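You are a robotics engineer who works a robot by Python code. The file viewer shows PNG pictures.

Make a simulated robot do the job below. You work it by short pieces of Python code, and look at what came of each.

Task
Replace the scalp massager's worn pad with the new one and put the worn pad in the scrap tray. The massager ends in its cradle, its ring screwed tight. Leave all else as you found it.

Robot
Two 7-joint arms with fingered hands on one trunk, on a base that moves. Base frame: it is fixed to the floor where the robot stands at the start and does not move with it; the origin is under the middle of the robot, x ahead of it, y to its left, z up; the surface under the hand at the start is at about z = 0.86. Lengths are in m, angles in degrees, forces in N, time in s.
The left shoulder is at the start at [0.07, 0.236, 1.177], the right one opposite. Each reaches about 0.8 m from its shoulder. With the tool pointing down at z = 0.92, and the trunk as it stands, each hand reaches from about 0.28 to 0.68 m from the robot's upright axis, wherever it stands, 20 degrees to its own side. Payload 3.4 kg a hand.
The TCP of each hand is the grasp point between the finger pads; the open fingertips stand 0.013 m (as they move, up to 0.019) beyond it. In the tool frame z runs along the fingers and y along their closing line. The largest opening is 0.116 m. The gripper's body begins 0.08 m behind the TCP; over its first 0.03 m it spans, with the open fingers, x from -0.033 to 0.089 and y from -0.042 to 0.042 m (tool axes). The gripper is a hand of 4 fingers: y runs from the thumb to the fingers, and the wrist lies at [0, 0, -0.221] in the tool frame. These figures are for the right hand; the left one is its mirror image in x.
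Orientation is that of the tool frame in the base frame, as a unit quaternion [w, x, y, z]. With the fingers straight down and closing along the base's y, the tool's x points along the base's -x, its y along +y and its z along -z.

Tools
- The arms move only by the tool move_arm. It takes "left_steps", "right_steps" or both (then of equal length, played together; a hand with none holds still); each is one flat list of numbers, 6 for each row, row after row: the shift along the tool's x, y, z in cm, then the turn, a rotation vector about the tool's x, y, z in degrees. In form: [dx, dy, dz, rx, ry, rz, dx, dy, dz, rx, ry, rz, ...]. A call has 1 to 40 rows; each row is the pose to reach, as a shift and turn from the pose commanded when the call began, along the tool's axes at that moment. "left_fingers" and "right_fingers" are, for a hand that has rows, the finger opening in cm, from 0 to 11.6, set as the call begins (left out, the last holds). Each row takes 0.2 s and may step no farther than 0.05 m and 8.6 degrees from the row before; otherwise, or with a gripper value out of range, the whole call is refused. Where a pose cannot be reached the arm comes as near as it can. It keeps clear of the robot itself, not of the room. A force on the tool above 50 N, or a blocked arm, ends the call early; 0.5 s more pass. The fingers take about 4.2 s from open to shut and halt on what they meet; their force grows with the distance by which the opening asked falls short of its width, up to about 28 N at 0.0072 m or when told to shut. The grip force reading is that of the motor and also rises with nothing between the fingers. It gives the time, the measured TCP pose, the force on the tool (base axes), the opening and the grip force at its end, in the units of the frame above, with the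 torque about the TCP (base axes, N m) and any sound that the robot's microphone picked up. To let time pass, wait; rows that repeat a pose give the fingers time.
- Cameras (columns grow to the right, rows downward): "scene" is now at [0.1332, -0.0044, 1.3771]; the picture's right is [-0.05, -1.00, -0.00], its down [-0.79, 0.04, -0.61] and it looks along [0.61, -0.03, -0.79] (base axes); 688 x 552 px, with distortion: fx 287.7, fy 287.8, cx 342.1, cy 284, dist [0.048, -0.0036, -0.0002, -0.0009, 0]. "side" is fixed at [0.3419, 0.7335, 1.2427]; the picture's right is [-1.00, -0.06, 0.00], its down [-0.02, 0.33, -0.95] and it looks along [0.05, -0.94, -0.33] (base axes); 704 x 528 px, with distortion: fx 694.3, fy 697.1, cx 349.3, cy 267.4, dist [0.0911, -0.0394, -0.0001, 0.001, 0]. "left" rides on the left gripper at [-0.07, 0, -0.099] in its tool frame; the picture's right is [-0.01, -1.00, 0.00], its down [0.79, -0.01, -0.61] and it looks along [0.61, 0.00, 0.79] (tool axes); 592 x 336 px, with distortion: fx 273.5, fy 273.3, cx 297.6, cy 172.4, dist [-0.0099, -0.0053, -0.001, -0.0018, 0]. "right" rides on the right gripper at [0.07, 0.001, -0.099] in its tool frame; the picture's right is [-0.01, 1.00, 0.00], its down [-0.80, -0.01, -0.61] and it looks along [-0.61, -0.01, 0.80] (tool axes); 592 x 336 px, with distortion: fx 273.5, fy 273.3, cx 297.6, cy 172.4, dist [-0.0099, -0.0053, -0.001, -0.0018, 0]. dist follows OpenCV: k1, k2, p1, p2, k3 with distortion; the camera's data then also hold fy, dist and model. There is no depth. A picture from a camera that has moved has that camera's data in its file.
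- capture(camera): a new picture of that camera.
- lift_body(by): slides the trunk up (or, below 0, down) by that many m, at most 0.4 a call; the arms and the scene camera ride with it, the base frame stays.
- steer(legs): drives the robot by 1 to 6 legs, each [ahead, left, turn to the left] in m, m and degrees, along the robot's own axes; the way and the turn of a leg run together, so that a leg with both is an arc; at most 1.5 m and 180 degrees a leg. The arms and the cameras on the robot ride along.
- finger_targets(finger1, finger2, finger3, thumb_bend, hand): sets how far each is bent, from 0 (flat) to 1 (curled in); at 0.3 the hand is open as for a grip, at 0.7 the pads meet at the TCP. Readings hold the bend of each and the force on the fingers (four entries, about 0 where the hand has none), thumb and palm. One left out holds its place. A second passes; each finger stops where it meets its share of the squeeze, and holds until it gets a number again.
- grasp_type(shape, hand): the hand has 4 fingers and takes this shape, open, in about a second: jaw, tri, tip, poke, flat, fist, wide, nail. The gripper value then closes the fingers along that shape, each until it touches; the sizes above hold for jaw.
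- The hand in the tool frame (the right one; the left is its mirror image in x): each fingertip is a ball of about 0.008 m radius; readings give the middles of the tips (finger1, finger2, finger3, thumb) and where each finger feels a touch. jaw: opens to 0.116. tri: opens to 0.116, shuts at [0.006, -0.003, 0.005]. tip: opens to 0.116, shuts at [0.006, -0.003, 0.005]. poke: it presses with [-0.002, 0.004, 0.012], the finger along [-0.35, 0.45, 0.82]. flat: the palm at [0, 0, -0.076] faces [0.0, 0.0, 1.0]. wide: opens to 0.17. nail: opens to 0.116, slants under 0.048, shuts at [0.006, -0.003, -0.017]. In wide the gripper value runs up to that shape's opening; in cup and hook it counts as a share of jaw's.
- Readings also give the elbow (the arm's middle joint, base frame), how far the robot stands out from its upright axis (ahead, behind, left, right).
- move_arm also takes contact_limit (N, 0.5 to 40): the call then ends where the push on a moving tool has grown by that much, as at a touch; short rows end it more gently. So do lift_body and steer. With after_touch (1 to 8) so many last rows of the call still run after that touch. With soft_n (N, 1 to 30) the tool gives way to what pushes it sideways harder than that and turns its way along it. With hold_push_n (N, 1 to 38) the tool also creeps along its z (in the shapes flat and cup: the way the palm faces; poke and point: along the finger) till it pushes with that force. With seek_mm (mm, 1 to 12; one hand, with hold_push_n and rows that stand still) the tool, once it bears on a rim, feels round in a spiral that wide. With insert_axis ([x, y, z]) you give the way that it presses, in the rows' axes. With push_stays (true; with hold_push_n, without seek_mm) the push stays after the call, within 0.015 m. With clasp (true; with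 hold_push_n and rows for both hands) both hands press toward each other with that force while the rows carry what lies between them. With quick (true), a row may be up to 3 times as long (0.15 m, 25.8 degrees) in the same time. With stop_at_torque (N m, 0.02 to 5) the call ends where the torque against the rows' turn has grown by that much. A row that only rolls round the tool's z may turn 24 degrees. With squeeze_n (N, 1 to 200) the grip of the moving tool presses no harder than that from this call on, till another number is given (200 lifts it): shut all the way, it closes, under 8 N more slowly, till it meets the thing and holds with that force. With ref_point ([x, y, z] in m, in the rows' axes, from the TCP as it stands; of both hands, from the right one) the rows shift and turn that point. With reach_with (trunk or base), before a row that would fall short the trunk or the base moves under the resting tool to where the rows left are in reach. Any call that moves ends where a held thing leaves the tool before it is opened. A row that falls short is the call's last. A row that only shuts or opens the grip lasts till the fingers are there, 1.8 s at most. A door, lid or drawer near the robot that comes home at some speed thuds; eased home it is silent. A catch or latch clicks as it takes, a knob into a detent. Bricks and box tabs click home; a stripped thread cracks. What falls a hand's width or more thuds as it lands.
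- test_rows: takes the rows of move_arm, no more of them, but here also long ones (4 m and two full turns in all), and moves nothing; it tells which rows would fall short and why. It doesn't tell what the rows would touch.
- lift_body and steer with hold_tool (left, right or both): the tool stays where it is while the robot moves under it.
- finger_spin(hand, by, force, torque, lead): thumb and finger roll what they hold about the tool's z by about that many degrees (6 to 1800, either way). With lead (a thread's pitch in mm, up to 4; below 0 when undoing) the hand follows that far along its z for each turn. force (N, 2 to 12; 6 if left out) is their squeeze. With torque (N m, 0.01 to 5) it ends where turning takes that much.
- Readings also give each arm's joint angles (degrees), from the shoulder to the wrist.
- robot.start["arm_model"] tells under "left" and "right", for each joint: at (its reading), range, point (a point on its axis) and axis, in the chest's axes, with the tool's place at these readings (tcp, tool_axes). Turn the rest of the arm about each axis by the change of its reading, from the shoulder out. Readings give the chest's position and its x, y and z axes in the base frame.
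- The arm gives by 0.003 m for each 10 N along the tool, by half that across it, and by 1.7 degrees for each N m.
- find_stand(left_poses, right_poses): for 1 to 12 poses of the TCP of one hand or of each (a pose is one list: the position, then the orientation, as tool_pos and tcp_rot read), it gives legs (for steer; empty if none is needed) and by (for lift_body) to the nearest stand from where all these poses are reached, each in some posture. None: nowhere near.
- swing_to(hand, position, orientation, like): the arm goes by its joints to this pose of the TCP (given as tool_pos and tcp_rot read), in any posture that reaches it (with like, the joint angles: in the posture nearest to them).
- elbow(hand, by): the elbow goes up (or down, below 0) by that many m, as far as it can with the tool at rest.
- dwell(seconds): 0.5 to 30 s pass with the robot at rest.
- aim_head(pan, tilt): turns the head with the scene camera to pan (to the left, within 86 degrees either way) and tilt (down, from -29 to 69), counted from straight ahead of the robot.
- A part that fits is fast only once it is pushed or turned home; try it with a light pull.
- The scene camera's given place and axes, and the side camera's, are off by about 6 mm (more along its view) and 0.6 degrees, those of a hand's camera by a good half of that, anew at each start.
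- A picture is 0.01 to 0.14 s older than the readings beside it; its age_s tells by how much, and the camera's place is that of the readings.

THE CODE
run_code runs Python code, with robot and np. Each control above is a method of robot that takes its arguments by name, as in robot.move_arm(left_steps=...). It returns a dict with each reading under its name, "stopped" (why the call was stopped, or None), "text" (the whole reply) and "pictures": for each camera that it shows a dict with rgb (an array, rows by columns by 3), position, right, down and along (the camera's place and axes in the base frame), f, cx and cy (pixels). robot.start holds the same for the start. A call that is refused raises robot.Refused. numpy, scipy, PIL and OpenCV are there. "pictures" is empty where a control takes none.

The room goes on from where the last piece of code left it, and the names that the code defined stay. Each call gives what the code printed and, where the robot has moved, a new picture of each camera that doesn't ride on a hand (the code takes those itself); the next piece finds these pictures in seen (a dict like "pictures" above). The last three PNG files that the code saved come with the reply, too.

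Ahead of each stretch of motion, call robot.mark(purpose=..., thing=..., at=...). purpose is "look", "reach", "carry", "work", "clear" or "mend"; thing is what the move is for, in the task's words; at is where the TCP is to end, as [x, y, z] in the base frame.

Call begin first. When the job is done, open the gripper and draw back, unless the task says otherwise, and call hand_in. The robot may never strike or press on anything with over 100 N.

Request:
begin()

```text
The code runs in /workdir/runs/start0.
time: 0.0
left_tool_pos: [0.5293, 0.1919, 1.1373]
left_tcp_rot: [0.0, -0.001, 1.0, 0.0]
left_contact_force: [-0.7, 0.2, -0.5]
left_moment: [-0.03, -0.02, 0.01]
left_width: 0.1157
left_grip_force: 0.1
left_shape: jaw
left_bend: [0.3, 0.3, 0.3, 0.3]
left_finger forces: [0.0, 0.0, 0.1, 0.0, 0.0, 0.0]
left_fingertips: [[-0.0186, 0.0658, 0.0045], [0.0189, 0.0669, 0.0054], [0.019, -0.0663, 0.0054], [-0.0188, -0.0661, 0.0048]]
left_joint angles: [107.0, 34.6, -82.0, 75.5, -80.4, 110.2, -46.3]
left_elbow: [0.2984, 0.3691, 1.25]
right_tool_pos: [0.5223, -0.2654, 1.1382]
right_tcp_rot: [0.001, 0.001, 1.0, 0.001]
right_contact_force: [-0.5, -0.1, -0.7]
right_moment: [-0.03, 0.01, 0.0]
right_width: 0.1161
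right_grip_force: 0.0
right_shape: jaw
right_bend: [0.3, 0.3, 0.3, 0.3]
right_finger forces: [0.1, 0.0, 0.0, 0.1, 0.1, 0.1]
right_fingertips: [[0.0191, 0.0659, 0.0046], [-0.0192, 0.0663, 0.0048], [-0.0185, -0.0659, 0.0054], [0.0191, -0.0655, 0.005]]
right_joint angles: [101.8, 43.5, -73.9, 77.8, -86.4, 115.3, 126.3]
right_elbow: [0.2826, -0.4054, 1.2276]
trunk travel left (down, up): [-0.684, 0.256]
robot x, y, heading: [0.0021, -0.0012, -0.0]
stands out: [0.624, 0.263, 0.437, 0.475]
chest position: [0.0034, 0.0002, 1.1772]
chest axes: [[1.0, 0.0, -0.0033], [0.0, 1.0, 0.0003], [0.0033, -0.0003, 1.0]]
head pan, tilt: [-3.0, 51.9]
at 0 s; pictures: scene, side
```

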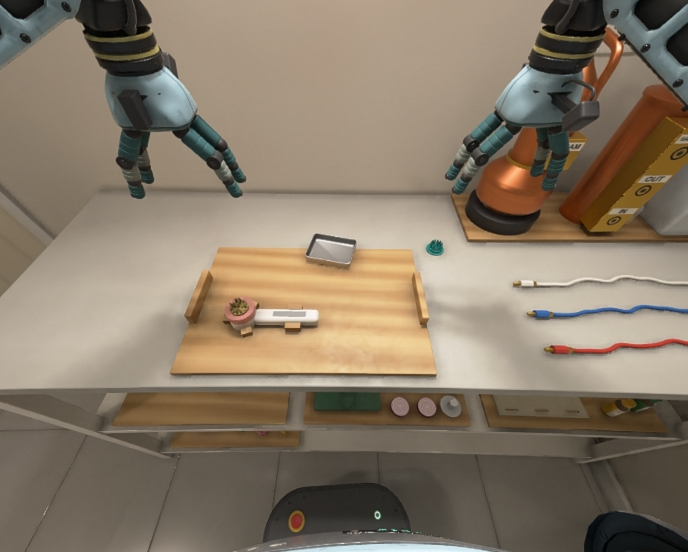

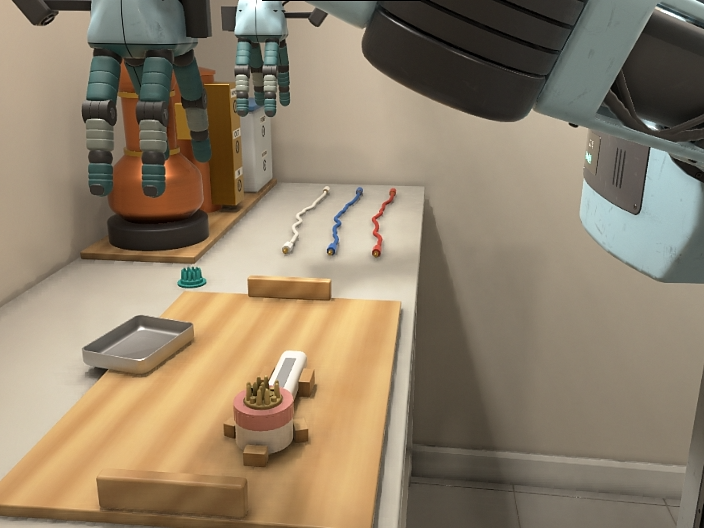

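```python
from PIL import Image
import cv2
print(robot.start.keys())
P={}
for c in ['scene','side','left','right']:
    r=robot.capture(camera=c)
    P[c]=r['pictures'][c]
    print(c,{k:v for k,v in P[c].items() if k!='rgb'})
def crop(p,box,s,name):
    im=Image.fromarray(p['rgb']).crop(box)
    im=im.resize((im.width*s,im.height*s),Image.LANCZOS); im.save(name)
crop(P['side'],(200,330,340,480),7,'a.png')
crop(P['scene'],(200,270,340,350),8,'b.png')
Image.fromarray(np.vstack([P['left']['rgb'],P['right']['rgb']])).resize((1184,1344),Image.LANCZOS).save('c.png')
print(robot.start['arm_model'])
```

```text
dict_keys(['stopped', 'text', 'time', 'left_tool_pos', 'left_tcp_rot', 'left_contact_force', 'left_moment', 'left_width', 'left_grip_force', 'left_shape', 'left_bend', 'left_finger forces', 'left_fingertips', 'left_joint angles', 'left_elbow', 'right_tool_pos', 'right_tcp_rot', 'right_contact_force', 'right_moment', 'right_width', 'right_grip_force', 'right_shape', 'right_bend', 'right_finger forces', 'right_fingertips', 'right_joint angles', 'right_elbow', 'trunk travel left (down, up)', 'robot x, y, heading', 'stands out', 'chest position', 'chest axes', 'head pan, tilt', 'pictures', 'arm_model'])
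scene {'position': array([ 0.1332, -0.0044,  1.3771]), 'right': array([-5.240e-02, -9.986e-01, -1.000e-04]), 'down': array([-0.7884,  0.0414, -0.6138]), 'along': array([ 0.6129, -0.0321, -0.7895]), 'f': 287.7, 'cx': 342.1, 'cy': 284.0, 'fy': 287.8, 'dist': array([ 0.048 , -0.0036, -0.0002, -0.0009,  0.    ]), 'model': 'radial', 'age_s': 0.086}
side {'position': array([0.3419, 0.7335, 1.2427]), 'right': array([-0.9984, -0.0571,  0.    ]), 'down': array([-0.0186,  0.3255, -0.9454]), 'along': array([ 0.054 , -0.9438, -0.326 ]), 'f': 694.3, 'cx': 349.3, 'cy': 267.4, 'fy': 697.1, 'dist': array([ 0.0911, -0.0394, -0.0001,  0.001 ,  0.    ]), 'model': 'radial', 'age_s': 0.105}
left {'position': array([0.5984, 0.1928, 1.237 ]), 'right': array([ 1.01e-02, -1.00e+00,  6.00e-04]), 'down': array([-0.7949, -0.0076,  0.6066]), 'along': array([-0.6066, -0.0065, -0.795 ]), 'f': 273.5, 'cx': 297.6, 'cy': 172.4, 'fy': 273.3, 'dist': array([-0.0099, -0.0053, -0.001 , -0.0018,  0.    ]), 'model': 'radial', 'age_s': 0.099}
right {'position': array([ 0.4525, -0.2654,  1.2352]), 'right': array([ 8.7e-03,  1.0e+00, -2.0e-04]), 'down': array([ 0.7955, -0.0068,  0.6059]), 'along': array([ 0.6059, -0.0054, -0.7956]), 'f': 273.5, 'cx': 297.6, 'cy': 172.4, 'fy': 273.3, 'dist': array([-0.0099, -0.0053, -0.001 , -0.0018,  0.    ]), 'model': 'radial', 'age_s': 0.097}
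{'left': {'at': [106.97, 34.55, -82.04, 75.5, -80.38, 110.21, -46.3], 'range': [[-66.0, 170.0], [-23.0, 147.0], [-147.0, 147.0], [2.0, 144.0], [-164.0, 164.0], [-115.0, 115.0], [-172.0, 172.0]], 'point': [[0.0661, 0.1695, 0.0003], [0.0661, 0.2364, 0.0003], [0.1307, 0.2829, 0.0202], [0.2956, 0.3681, 0.0752], [0.3796, 0.3268, 0.1138], [0.5193, 0.1932, 0.1859], [0.5197, 0.1932, 0.1309]], 'axis': [[0.0, -1.0, 0.0003], [-0.2951, 0.0002, 0.9555], [-0.7869, -0.5672, -0.2429], [0.3672, -0.1142, -0.9231], [-0.6771, 0.6476, -0.3495], [0.6901, 0.7237, 0.004], [-0.0059, 0.0, 1.0]], 'slides': [False, False, False, False, False, False, False], 'tcp': [0.5206, 0.1932, -0.0355], 'tool_axes': [[-1.0, -0.0009, -0.0059], [-0.0009, 1.0, 0.0], [0.0059, 0.0, -1.0]]}, 'right': {'at': [101.78, 43.46, -73.89, 77.75, -86.42, 115.28, 126.33], 'range': [[-66.0, 170.0], [-23.0, 147.0], [-147.0, 147.0], [2.0, 144.0], [-164.0, 164.0], [-115.0, 115.0], [-172.0, 172.0]], 'point': [[0.0661, -0.1689, 0.0004], [0.0661, -0.2358, 0.0004], [0.1244, -0.2922, 0.0127], [0.2772, -0.4039, 0.0533], [0.3641, -0.3754, 0.0969], [0.5139, -0.2648, 0.1858], [0.5143, -0.2649, 0.1308]], 'axis': [[0.0, -1.0, 0.0003], [0.2073, -0.0002, -0.9783], [0.7101, -0.6878, 0.1507], [-0.3859, -0.2013, 0.9003], [0.7261, 0.5357, 0.431], [-0.592, 0.8059, -0.0043], [0.0061, -0.0009, -1.0]], 'slides': [False, False, False, False, False, False, False], 'tcp': [0.5153, -0.265, -0.0356], 'tool_axes': [[-1.0, 0.0006, -0.0061], [0.0006, 1.0, -0.0009], [0.0061, -0.0009, -1.0]]}}
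at 0 s; pictures: a.png, b.png, c.png
```

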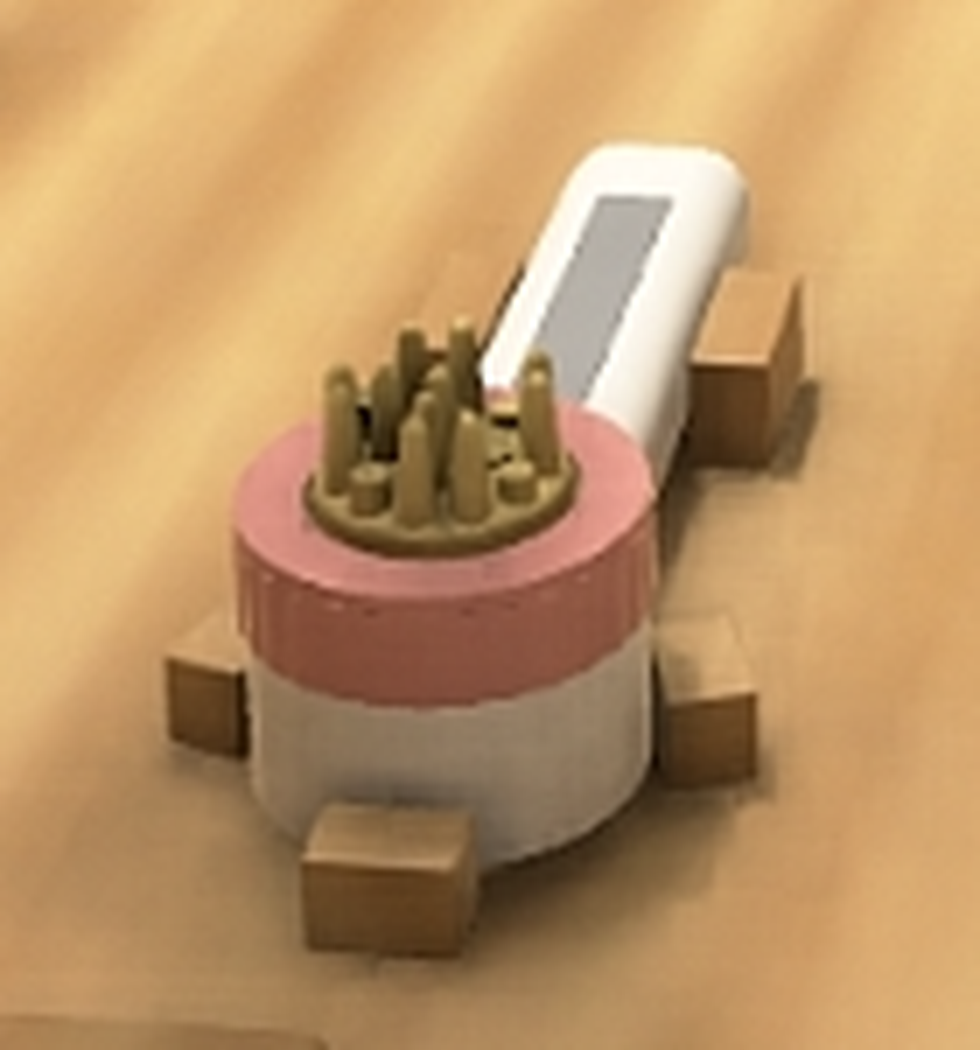

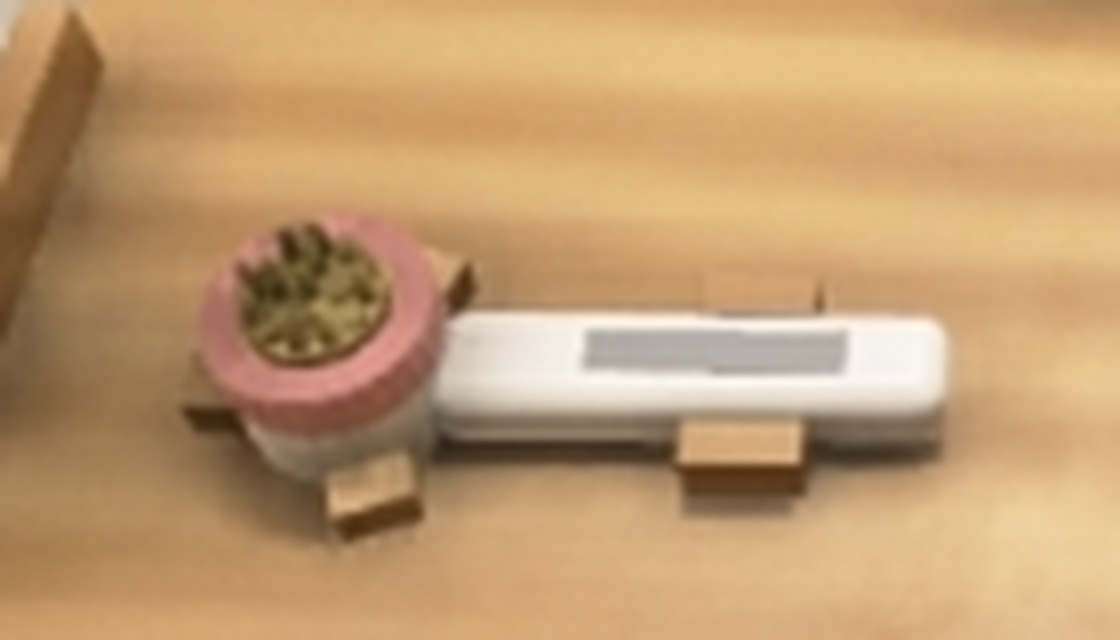

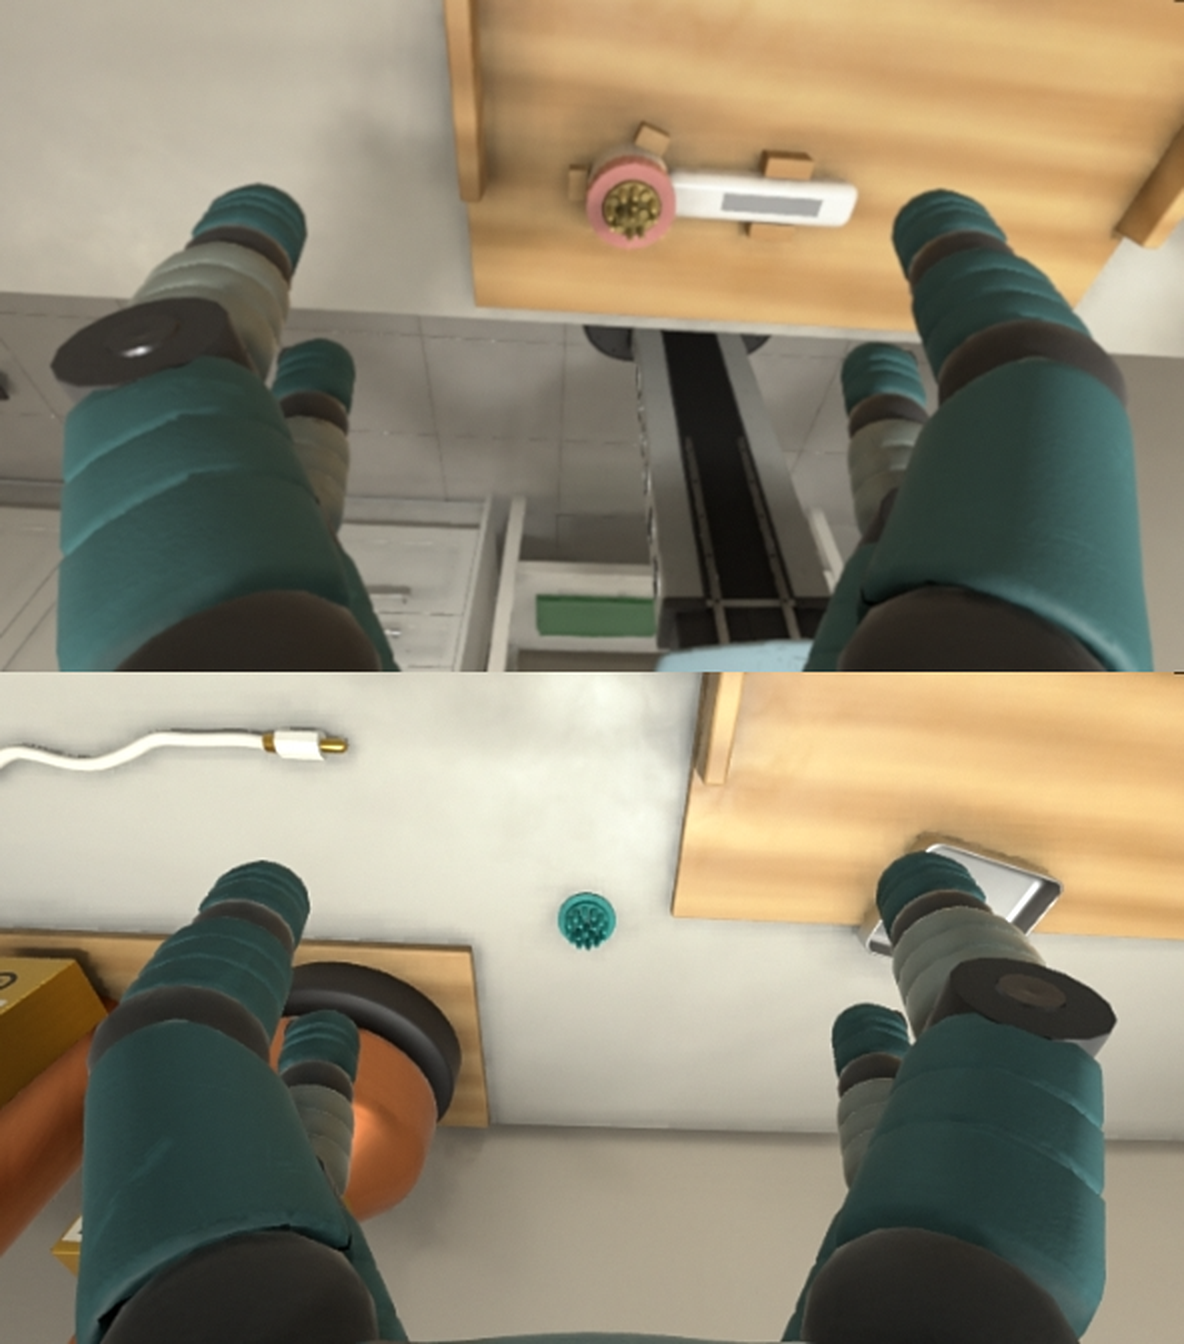

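```python
from scipy.spatial.transform import Rotation as Rot
from scipy.optimize import least_squares
from PIL import ImageDraw
def cap(c,n=6):
    ps=[robot.capture(camera=c)['pictures'][c] for i in range(n)]
    p=dict(ps[-1]); p['rgb']=np.mean([q['rgb'].astype(float) for q in ps],0).round().astype(np.uint8); return p
def Kof(p): return np.array([[p['f'],0,p['cx']],[0,p.get('fy',p['f']),p['cy']],[0,0,1]])
def Rof(p):
    M=np.array([p['right'],p['down'],p['along']]); u,s,v=np.linalg.svd(M); return u@v
def proj(p,X):
    X=np.atleast_2d(np.array(X,float)); Xc=(X-p['position'])@Rof(p).T
    return cv2.projectPoints(Xc,np.zeros(3),np.zeros(3),Kof(p),np.array(p['dist']))[0].reshape(-1,2)
def ray(p,uv):
    n=cv2.undistortPoints(np.array([[uv]],float),Kof(p),np.array(p['dist']))[0,0]
    d=Rof(p).T@np.array([n[0],n[1],1]); return d/np.linalg.norm(d)
def onz(p,uv,z):
    d=ray(p,uv); return p['position']+d*(z-p['position'][2])/d[2]
def tri(obs):
    A=np.zeros((3,3));b=np.zeros(3)
    for p,uv in obs:
        d=ray(p,uv);M=np.eye(3)-np.outer(d,d);A+=M;b+=M@p['position']
    X=np.linalg.solve(A,b)
    return X,[np.round(proj(p,X)[0]-uv,1) for p,uv in obs]
def zoom(p,box,s,name=None,pts=None,grid=10):
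    im=Image.fromarray(p['rgb']).crop(box)
    im=im.resize((im.width*s,im.height*s),Image.BICUBIC)
    d=ImageDraw.Draw(im)
    if grid:
        for u in range((box[0]//grid+1)*grid,box[2],grid):
            x=(u-box[0]+.5)*s; d.line([x,0,x,8],fill=(255,0,0)); d.text((x+2,8),str(u),fill=(0,0,255))
        for v in range((box[1]//grid+1)*grid,box[3],grid):
            y=(v-box[1]+.5)*s; d.line([0,y,8,y],fill=(255,0,0)); d.text((10,y-5),str(v),fill=(0,0,255))
    if pts is not None:
        for u,v in proj(p,pts):
            x=(u-box[0]+.5)*s;y=(v-box[1]+.5)*s; d.ellipse([x-1.2,y-1.2,x+1.2,y+1.2],fill=(0,0,255))
    if name: im.save(name)
    return im
def hcat(ims,name):
    W=sum(i.width for i in ims);H=max(i.height for i in ims);o=Image.new('RGB',(W,H));x=0
    for i in ims:o.paste(i,(x,0));x+=i.width
    o.save(name)
P0={c:cap(c) for c in ['scene','side','left','right']}
hcat([zoom(P0['side'],(170,255,215,300),12),zoom(P0['right'],(270,100,315,145),12),zoom(P0['scene'],(415,228,455,268),12)],'a.png')
hcat([zoom(P0['side'],(220,370,310,470),8),zoom(P0['left'],(275,55,355,135),10)],'b.png')
hcat([zoom(P0['side'],(70,300,210,390),6),zoom(P0['scene'],(295,225,365,280),9)],'c.png')
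```

```text
at 0 s; pictures: a.png, b.png, c.png
```

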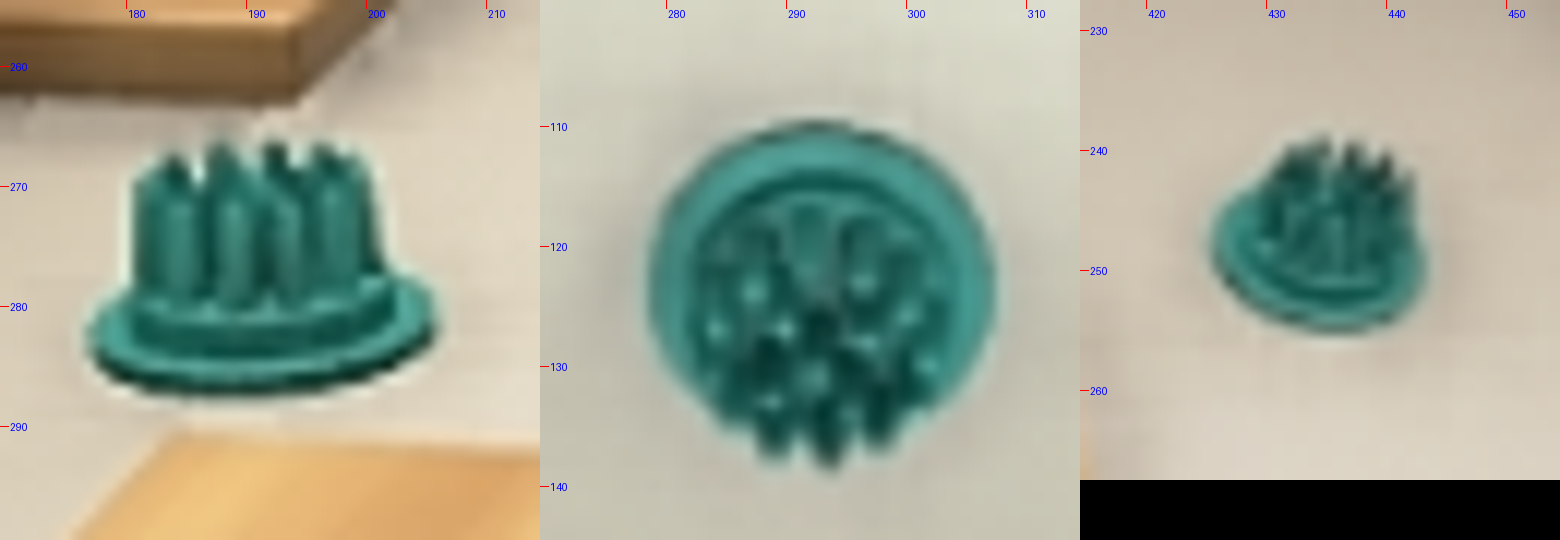

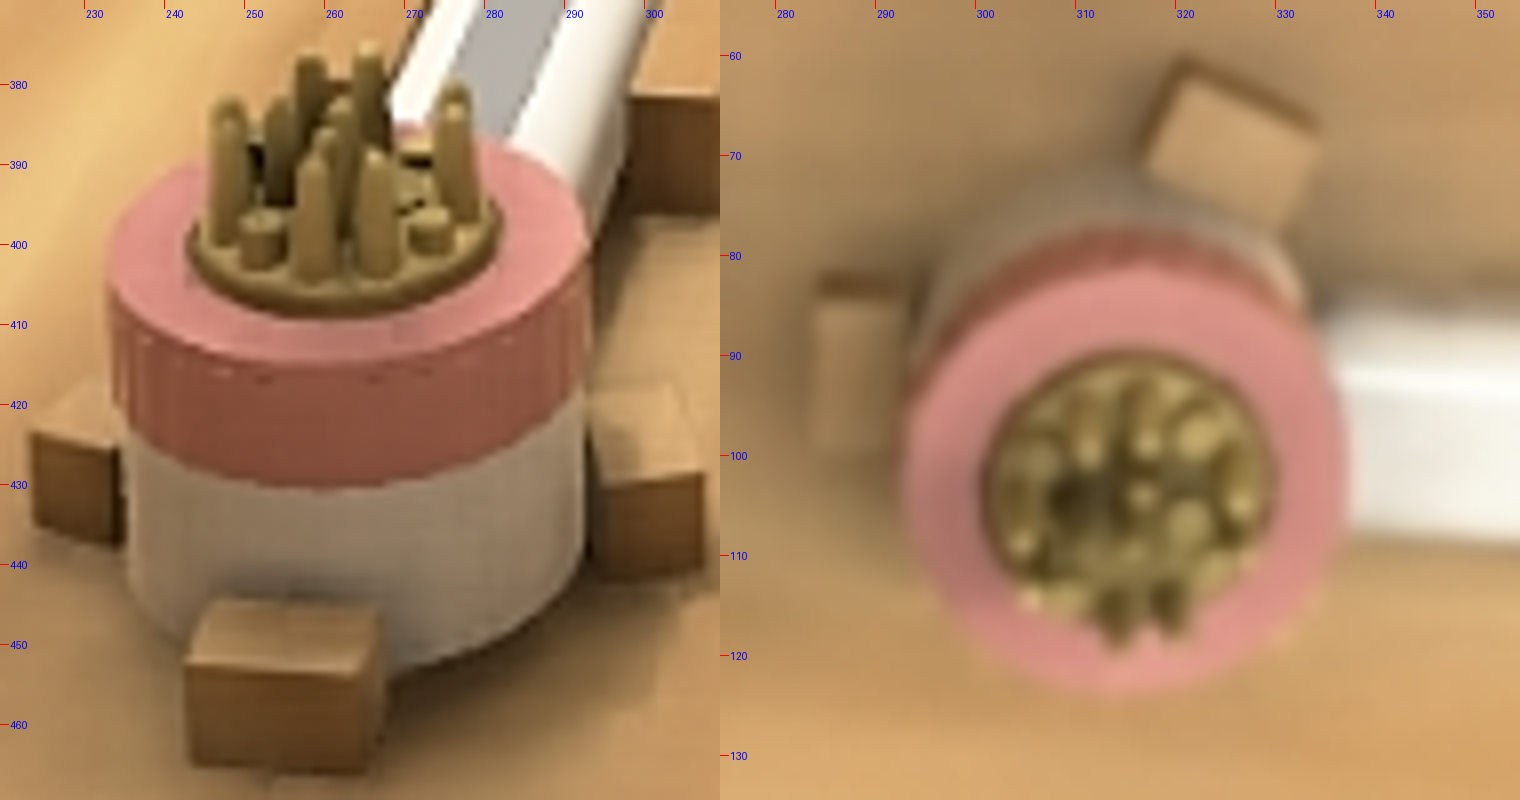

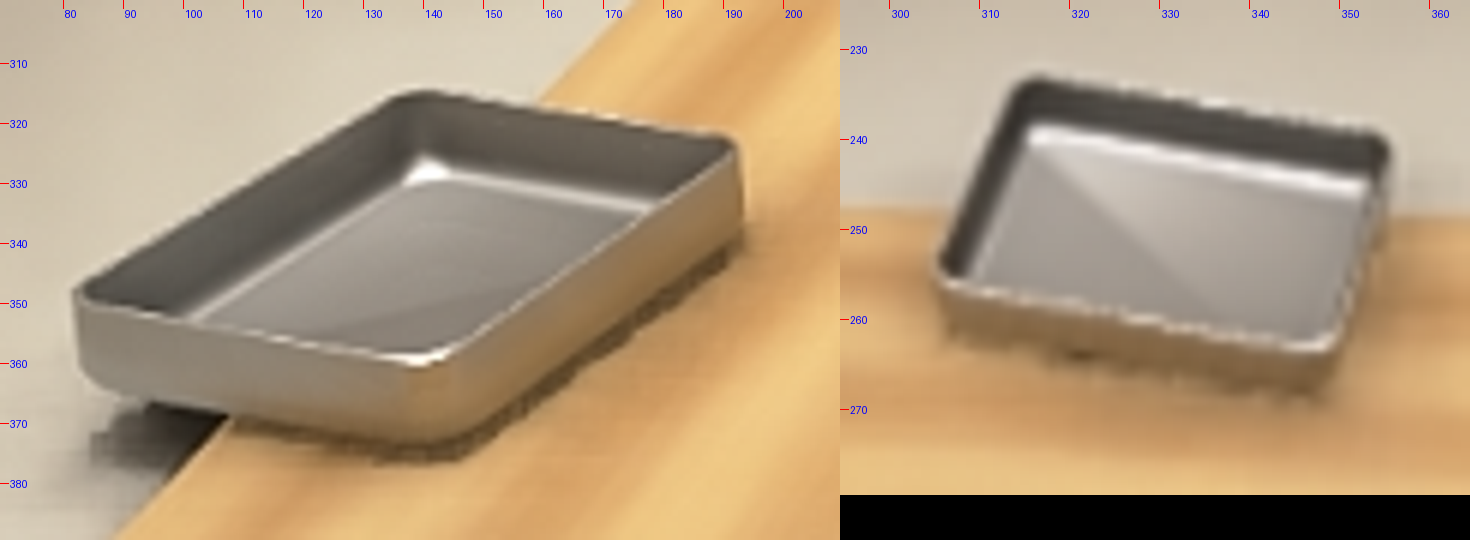

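```python
zoom(P0['scene'],(160,230,450,385),6,'a.png',grid=10)
zoom(P0['left'],(210,0,592,175),5,'b.png',grid=10)
zoom(P0['side'],(0,260,420,528),4,'c.png',grid=20)
```

```text
at 0 s; pictures: a.png, b.png, c.png
```

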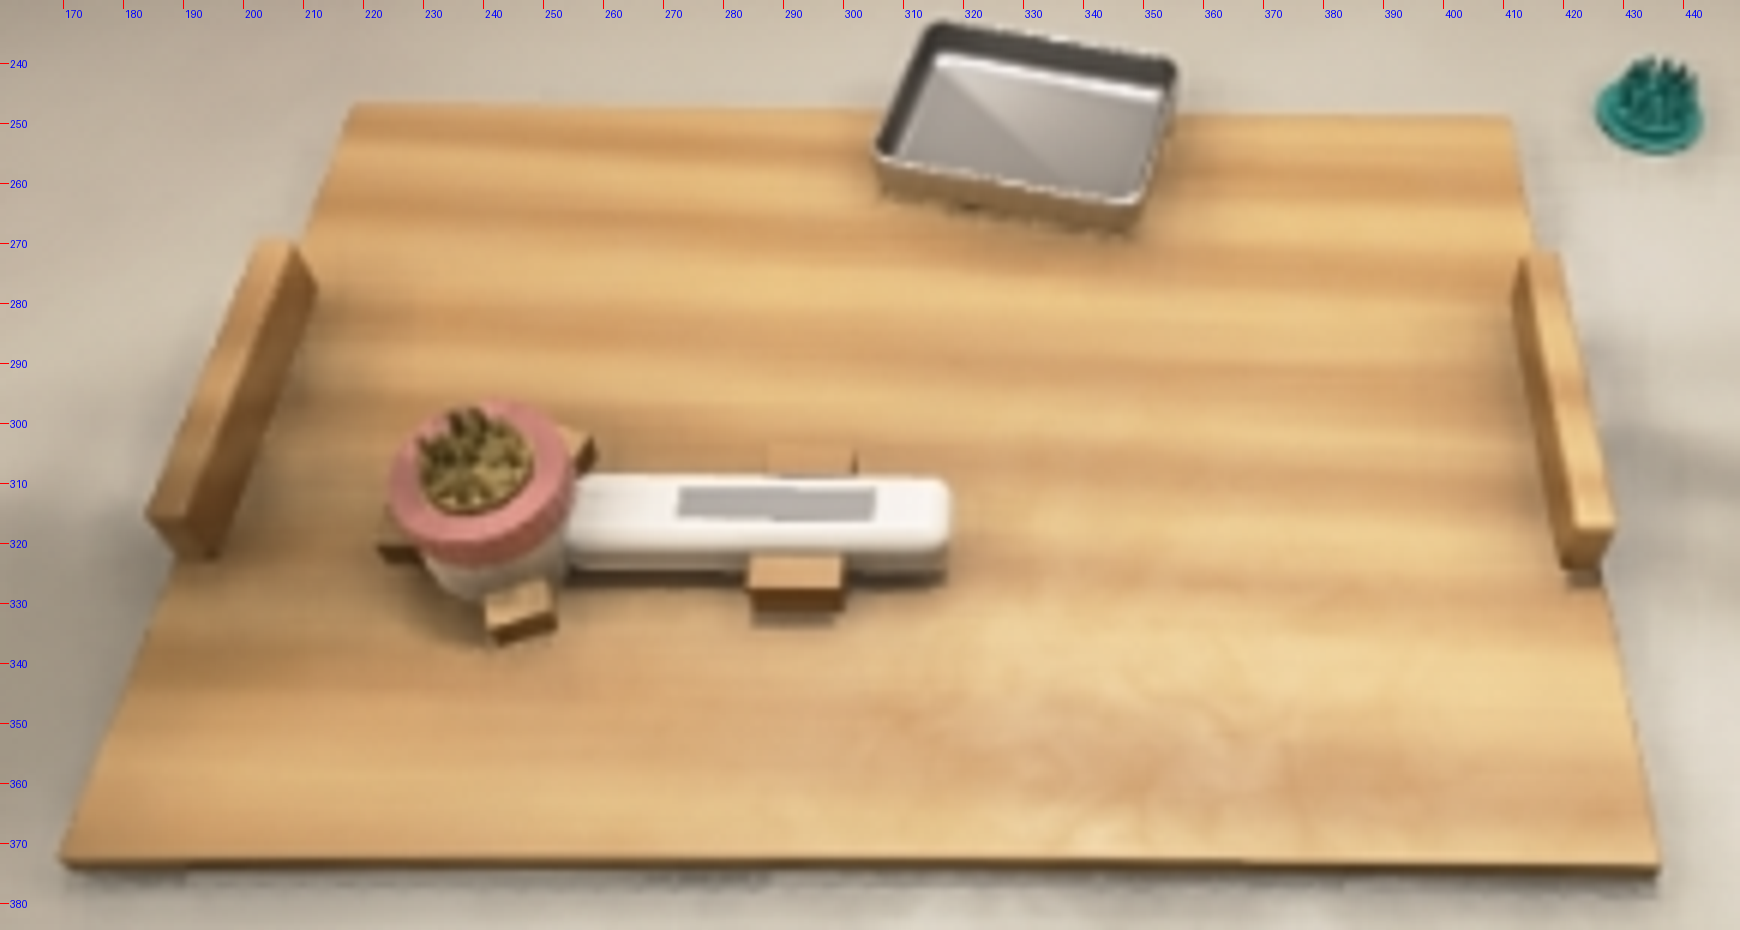

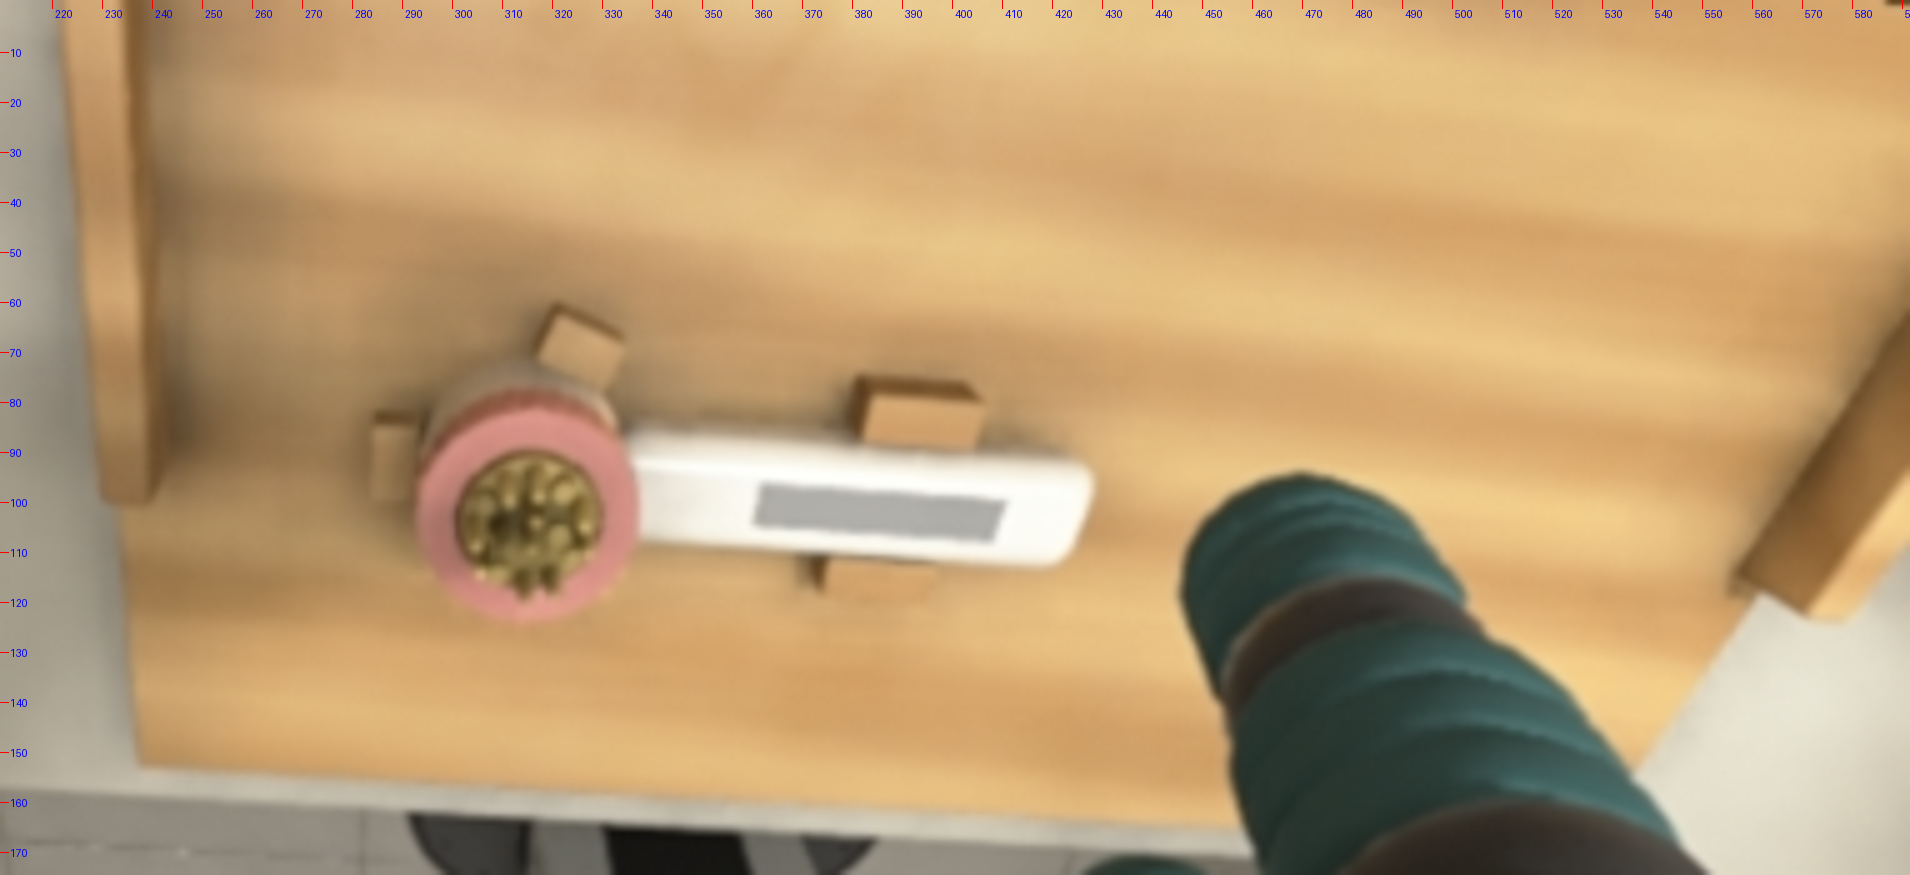

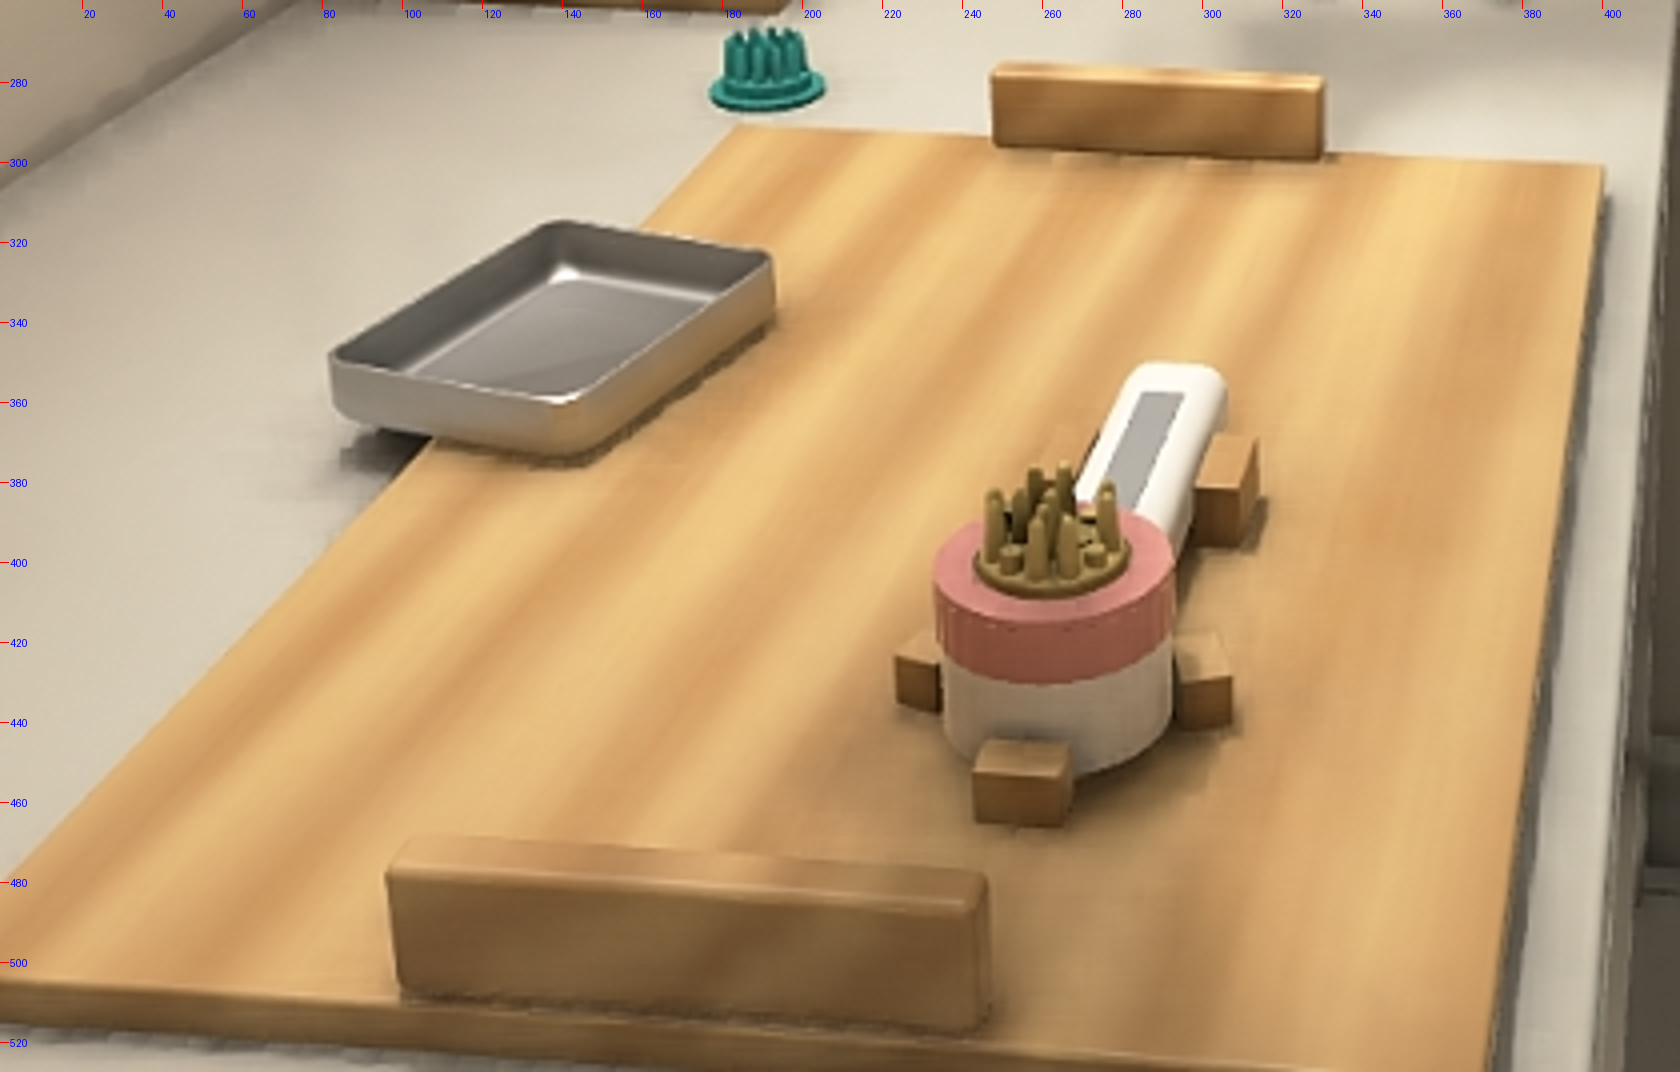

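```python
def px(box,s): return lambda x,y:(box[0]+x/s-.5,box[1]+y/s-.5)
S=px((160,230),6);L=px((210,0),5);D=px((0,260),4)
obs={
'strip_farL':{'scene':S(679,487),'left':L(761,482)},
'strip_nearL':{'scene':S(676,519),'left':L(752,526)},
'strip_farR':{'scene':S(877,489),'left':L(1009,500),'side':D(1142,392)},
'strip_nearR':{'scene':S(875,521),'left':L(994,543),'side':D(1185,393)},
'b_nearL':{'scene':S(59,857),'left':L(138,766)},
'b_nearR':{'scene':S(1661,864),'side':D(1604,165)},
'b_farR':{'scene':S(1511,117),'side':D(737,124),'right':(671/2-.5,(916-672)/2-.5)},
'ringtop':{'scene':S(480,471),'left':(314.8,102.3),'side':(262.8,399.8)},
'pad':{'scene':(434.2,248.0),'right':(293.0,123.6),'side':(191.3,281.0)},
'blk_nearL':{'scene':S(746,589),'left':L(822,596),'side':D(1243,489)},
'blk_nearR':{'scene':S(843,589),'left':L(930,602),'side':D(1258,437)},
'plank':{'scene':(467.5,237.5),'right':(471/2-.5,(946-672)/2-.5),'side':(194,256.3)},
}
def adj(p,v):
    q=dict(p);R=Rot.from_rotvec(v[3:]).as_matrix();q['position']=p['position']+v[:3]
    for k in['right','down','along']:q[k]=R@p[k]
    return q
cams=['scene','side','left','right'];names=list(obs)
X0=[]
for n in names:
    X,e=tri([(P0[c],np.array(uv)) for c,uv in obs[n].items()]);X0.append(X);print(n,X.round(4),e)
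def res(x):
    r=[];Q={}
    for i,c in enumerate(cams):
        v=x[6*i:6*i+6];Q[c]=adj(P0[c],v);k=1 if i<2 else .55
        r+=list(v[:3]/(.004*k))+list(v[3:]/(np.radians(.4)*k))
    X=x[24:].reshape(-1,3)
    for n,Xn in zip(names,X):
        for c,uv in obs[n].items(): r+=list((proj(Q[c],Xn)[0]-uv)/(.4 if n!='plank' else 1))
    z=dict(zip(names,X[:,2]))
    r+=[(z['b_nearL']-z['b_nearR'])/.0003,(z['b_farR']-z['b_nearR'])/.0003]+[(z[k]-z['strip_farL'])/.0003 for k in ['strip_nearL','strip_farR','strip_nearR']]
    return np.array(r)
s=least_squares(res,np.r_[np.zeros(24),np.ravel(X0)])
print(s.cost); 
for i,c in enumerate(cams):print(c,(s.x[6*i:6*i+3]*1000).round(1),np.degrees(s.x[6*i+3:6*i+6]).round(2))
XX=dict(zip(names,s.x[24:].reshape(-1,3)))
for n in names:print(n,XX[n].round(4))
ADJ={c:s.x[6*i:6*i+6] for i,c in enumerate(cams)}
Q0={c:adj(P0[c],ADJ[c]) for c in cams}
def circ(c,r,z=None,n=48):
    t=np.linspace(0,2*np.pi,n,endpoint=False);return np.c_[c[0]+r*np.cos(t),c[1]+r*np.sin(t),np.full(n,c[2] if z is None else z)]
c=XX['ringtop'];zb=XX['b_nearL'][2]
pts=np.vstack([circ(c,.028),circ(c,.028,c[2]-.018),circ(c,.0178,c[2]+.001),circ(c,.028,zb)])
hcat([zoom(Q0['side'],(220,370,310,470),8,pts=pts),zoom(Q0['left'],(275,55,355,135),10,pts=pts)],'b.png')
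c=XX['pad']
pts=np.vstack([circ(c,.022),circ(c,.0175,c[2]+.005),circ(c,.014,c[2]+.02,n=12)])
hcat([zoom(Q0['side'],(170,255,215,300),12,pts=pts),zoom(Q0['right'],(270,100,315,145),12,pts=pts),zoom(Q0['scene'],(415,228,455,268),12,pts=pts)],'a.png')
```

```text
strip_farL [0.457  0.1122 0.8864] [array([ 3.3, -1.5]), array([-5.1,  2. ])]
strip_nearL [0.4445 0.1124 0.886 ] [array([ 3.2, -1.4]), array([-4.7,  1.8])]
strip_farR [0.4525 0.0457 0.8943] [array([ 3. , -3.6]), array([-4.3,  4.5]), array([-0.1,  3.9])]
strip_nearR [0.4403 0.0461 0.8942] [array([ 3. , -3.7]), array([-3.9,  4.4]), array([0.1, 4.2])]
b_nearL [0.3492 0.2926 0.8607] [array([ 2.3, -0.3]), array([-1.9,  0.9])]
b_nearR [ 0.318  -0.1815  0.8765] [array([ 0.1, -2.5]), array([2.7, 1.3])]
b_farR [ 0.6363 -0.2081  0.8702] [array([ 2.2, -3. ]), array([2.3, 4.3]), array([ 2.7, -0.3])]
ringtop [0.4541 0.1715 0.9123] [array([ 2.7, -3.5]), array([-1.7,  5.2]), array([-0.,  6.])]
pad [ 0.6431 -0.2695  0.8628] [array([ 2.6, -2.7]), array([ 3. , -0.3]), array([1.9, 3.8])]
blk_nearL [0.4203 0.0874 0.8875] [array([ 3.3, -3.4]), array([-3.3,  4.5]), array([-0.4,  4.4])]
blk_nearR [0.4191 0.0565 0.887 ] [array([ 3.1, -3.6]), array([-3.5,  4.1]), array([0.1, 4. ])]
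plank [ 0.6604 -0.3558  0.8751] [array([ 3.1, -2.1]), array([3.9, 1.4]), array([2.3, 3.3])]
15.221561110546075
scene [ 0.7 -4.8  6.6] [-0.13 -0.48 -0.24]
side [ 5.6  1.7 -3.2] [-0.04  0.17 -0.21]
left [-4.7  1.  -2.1] [ 0.1   0.18 -0.07]
right [ 2.8 -0.1  1.1] [-0.03 -0.21  0.04]
strip_farL [0.4585 0.1106 0.8956]
strip_nearL [0.4463 0.1109 0.8956]
strip_farR [0.4544 0.0451 0.8955]
strip_nearR [0.4423 0.0457 0.8956]
b_nearL [0.3536 0.2878 0.8716]
b_nearR [ 0.3227 -0.1915  0.8716]
b_farR [ 0.6413 -0.2122  0.8716]
ringtop [0.4567 0.1713 0.9145]
pad [ 0.6479 -0.2741  0.864 ]
blk_nearL [0.4224 0.0869 0.8888]
blk_nearR [0.4212 0.0561 0.8881]
plank [ 0.6652 -0.3617  0.8753]
at 0 s; pictures: b.png, a.png
```

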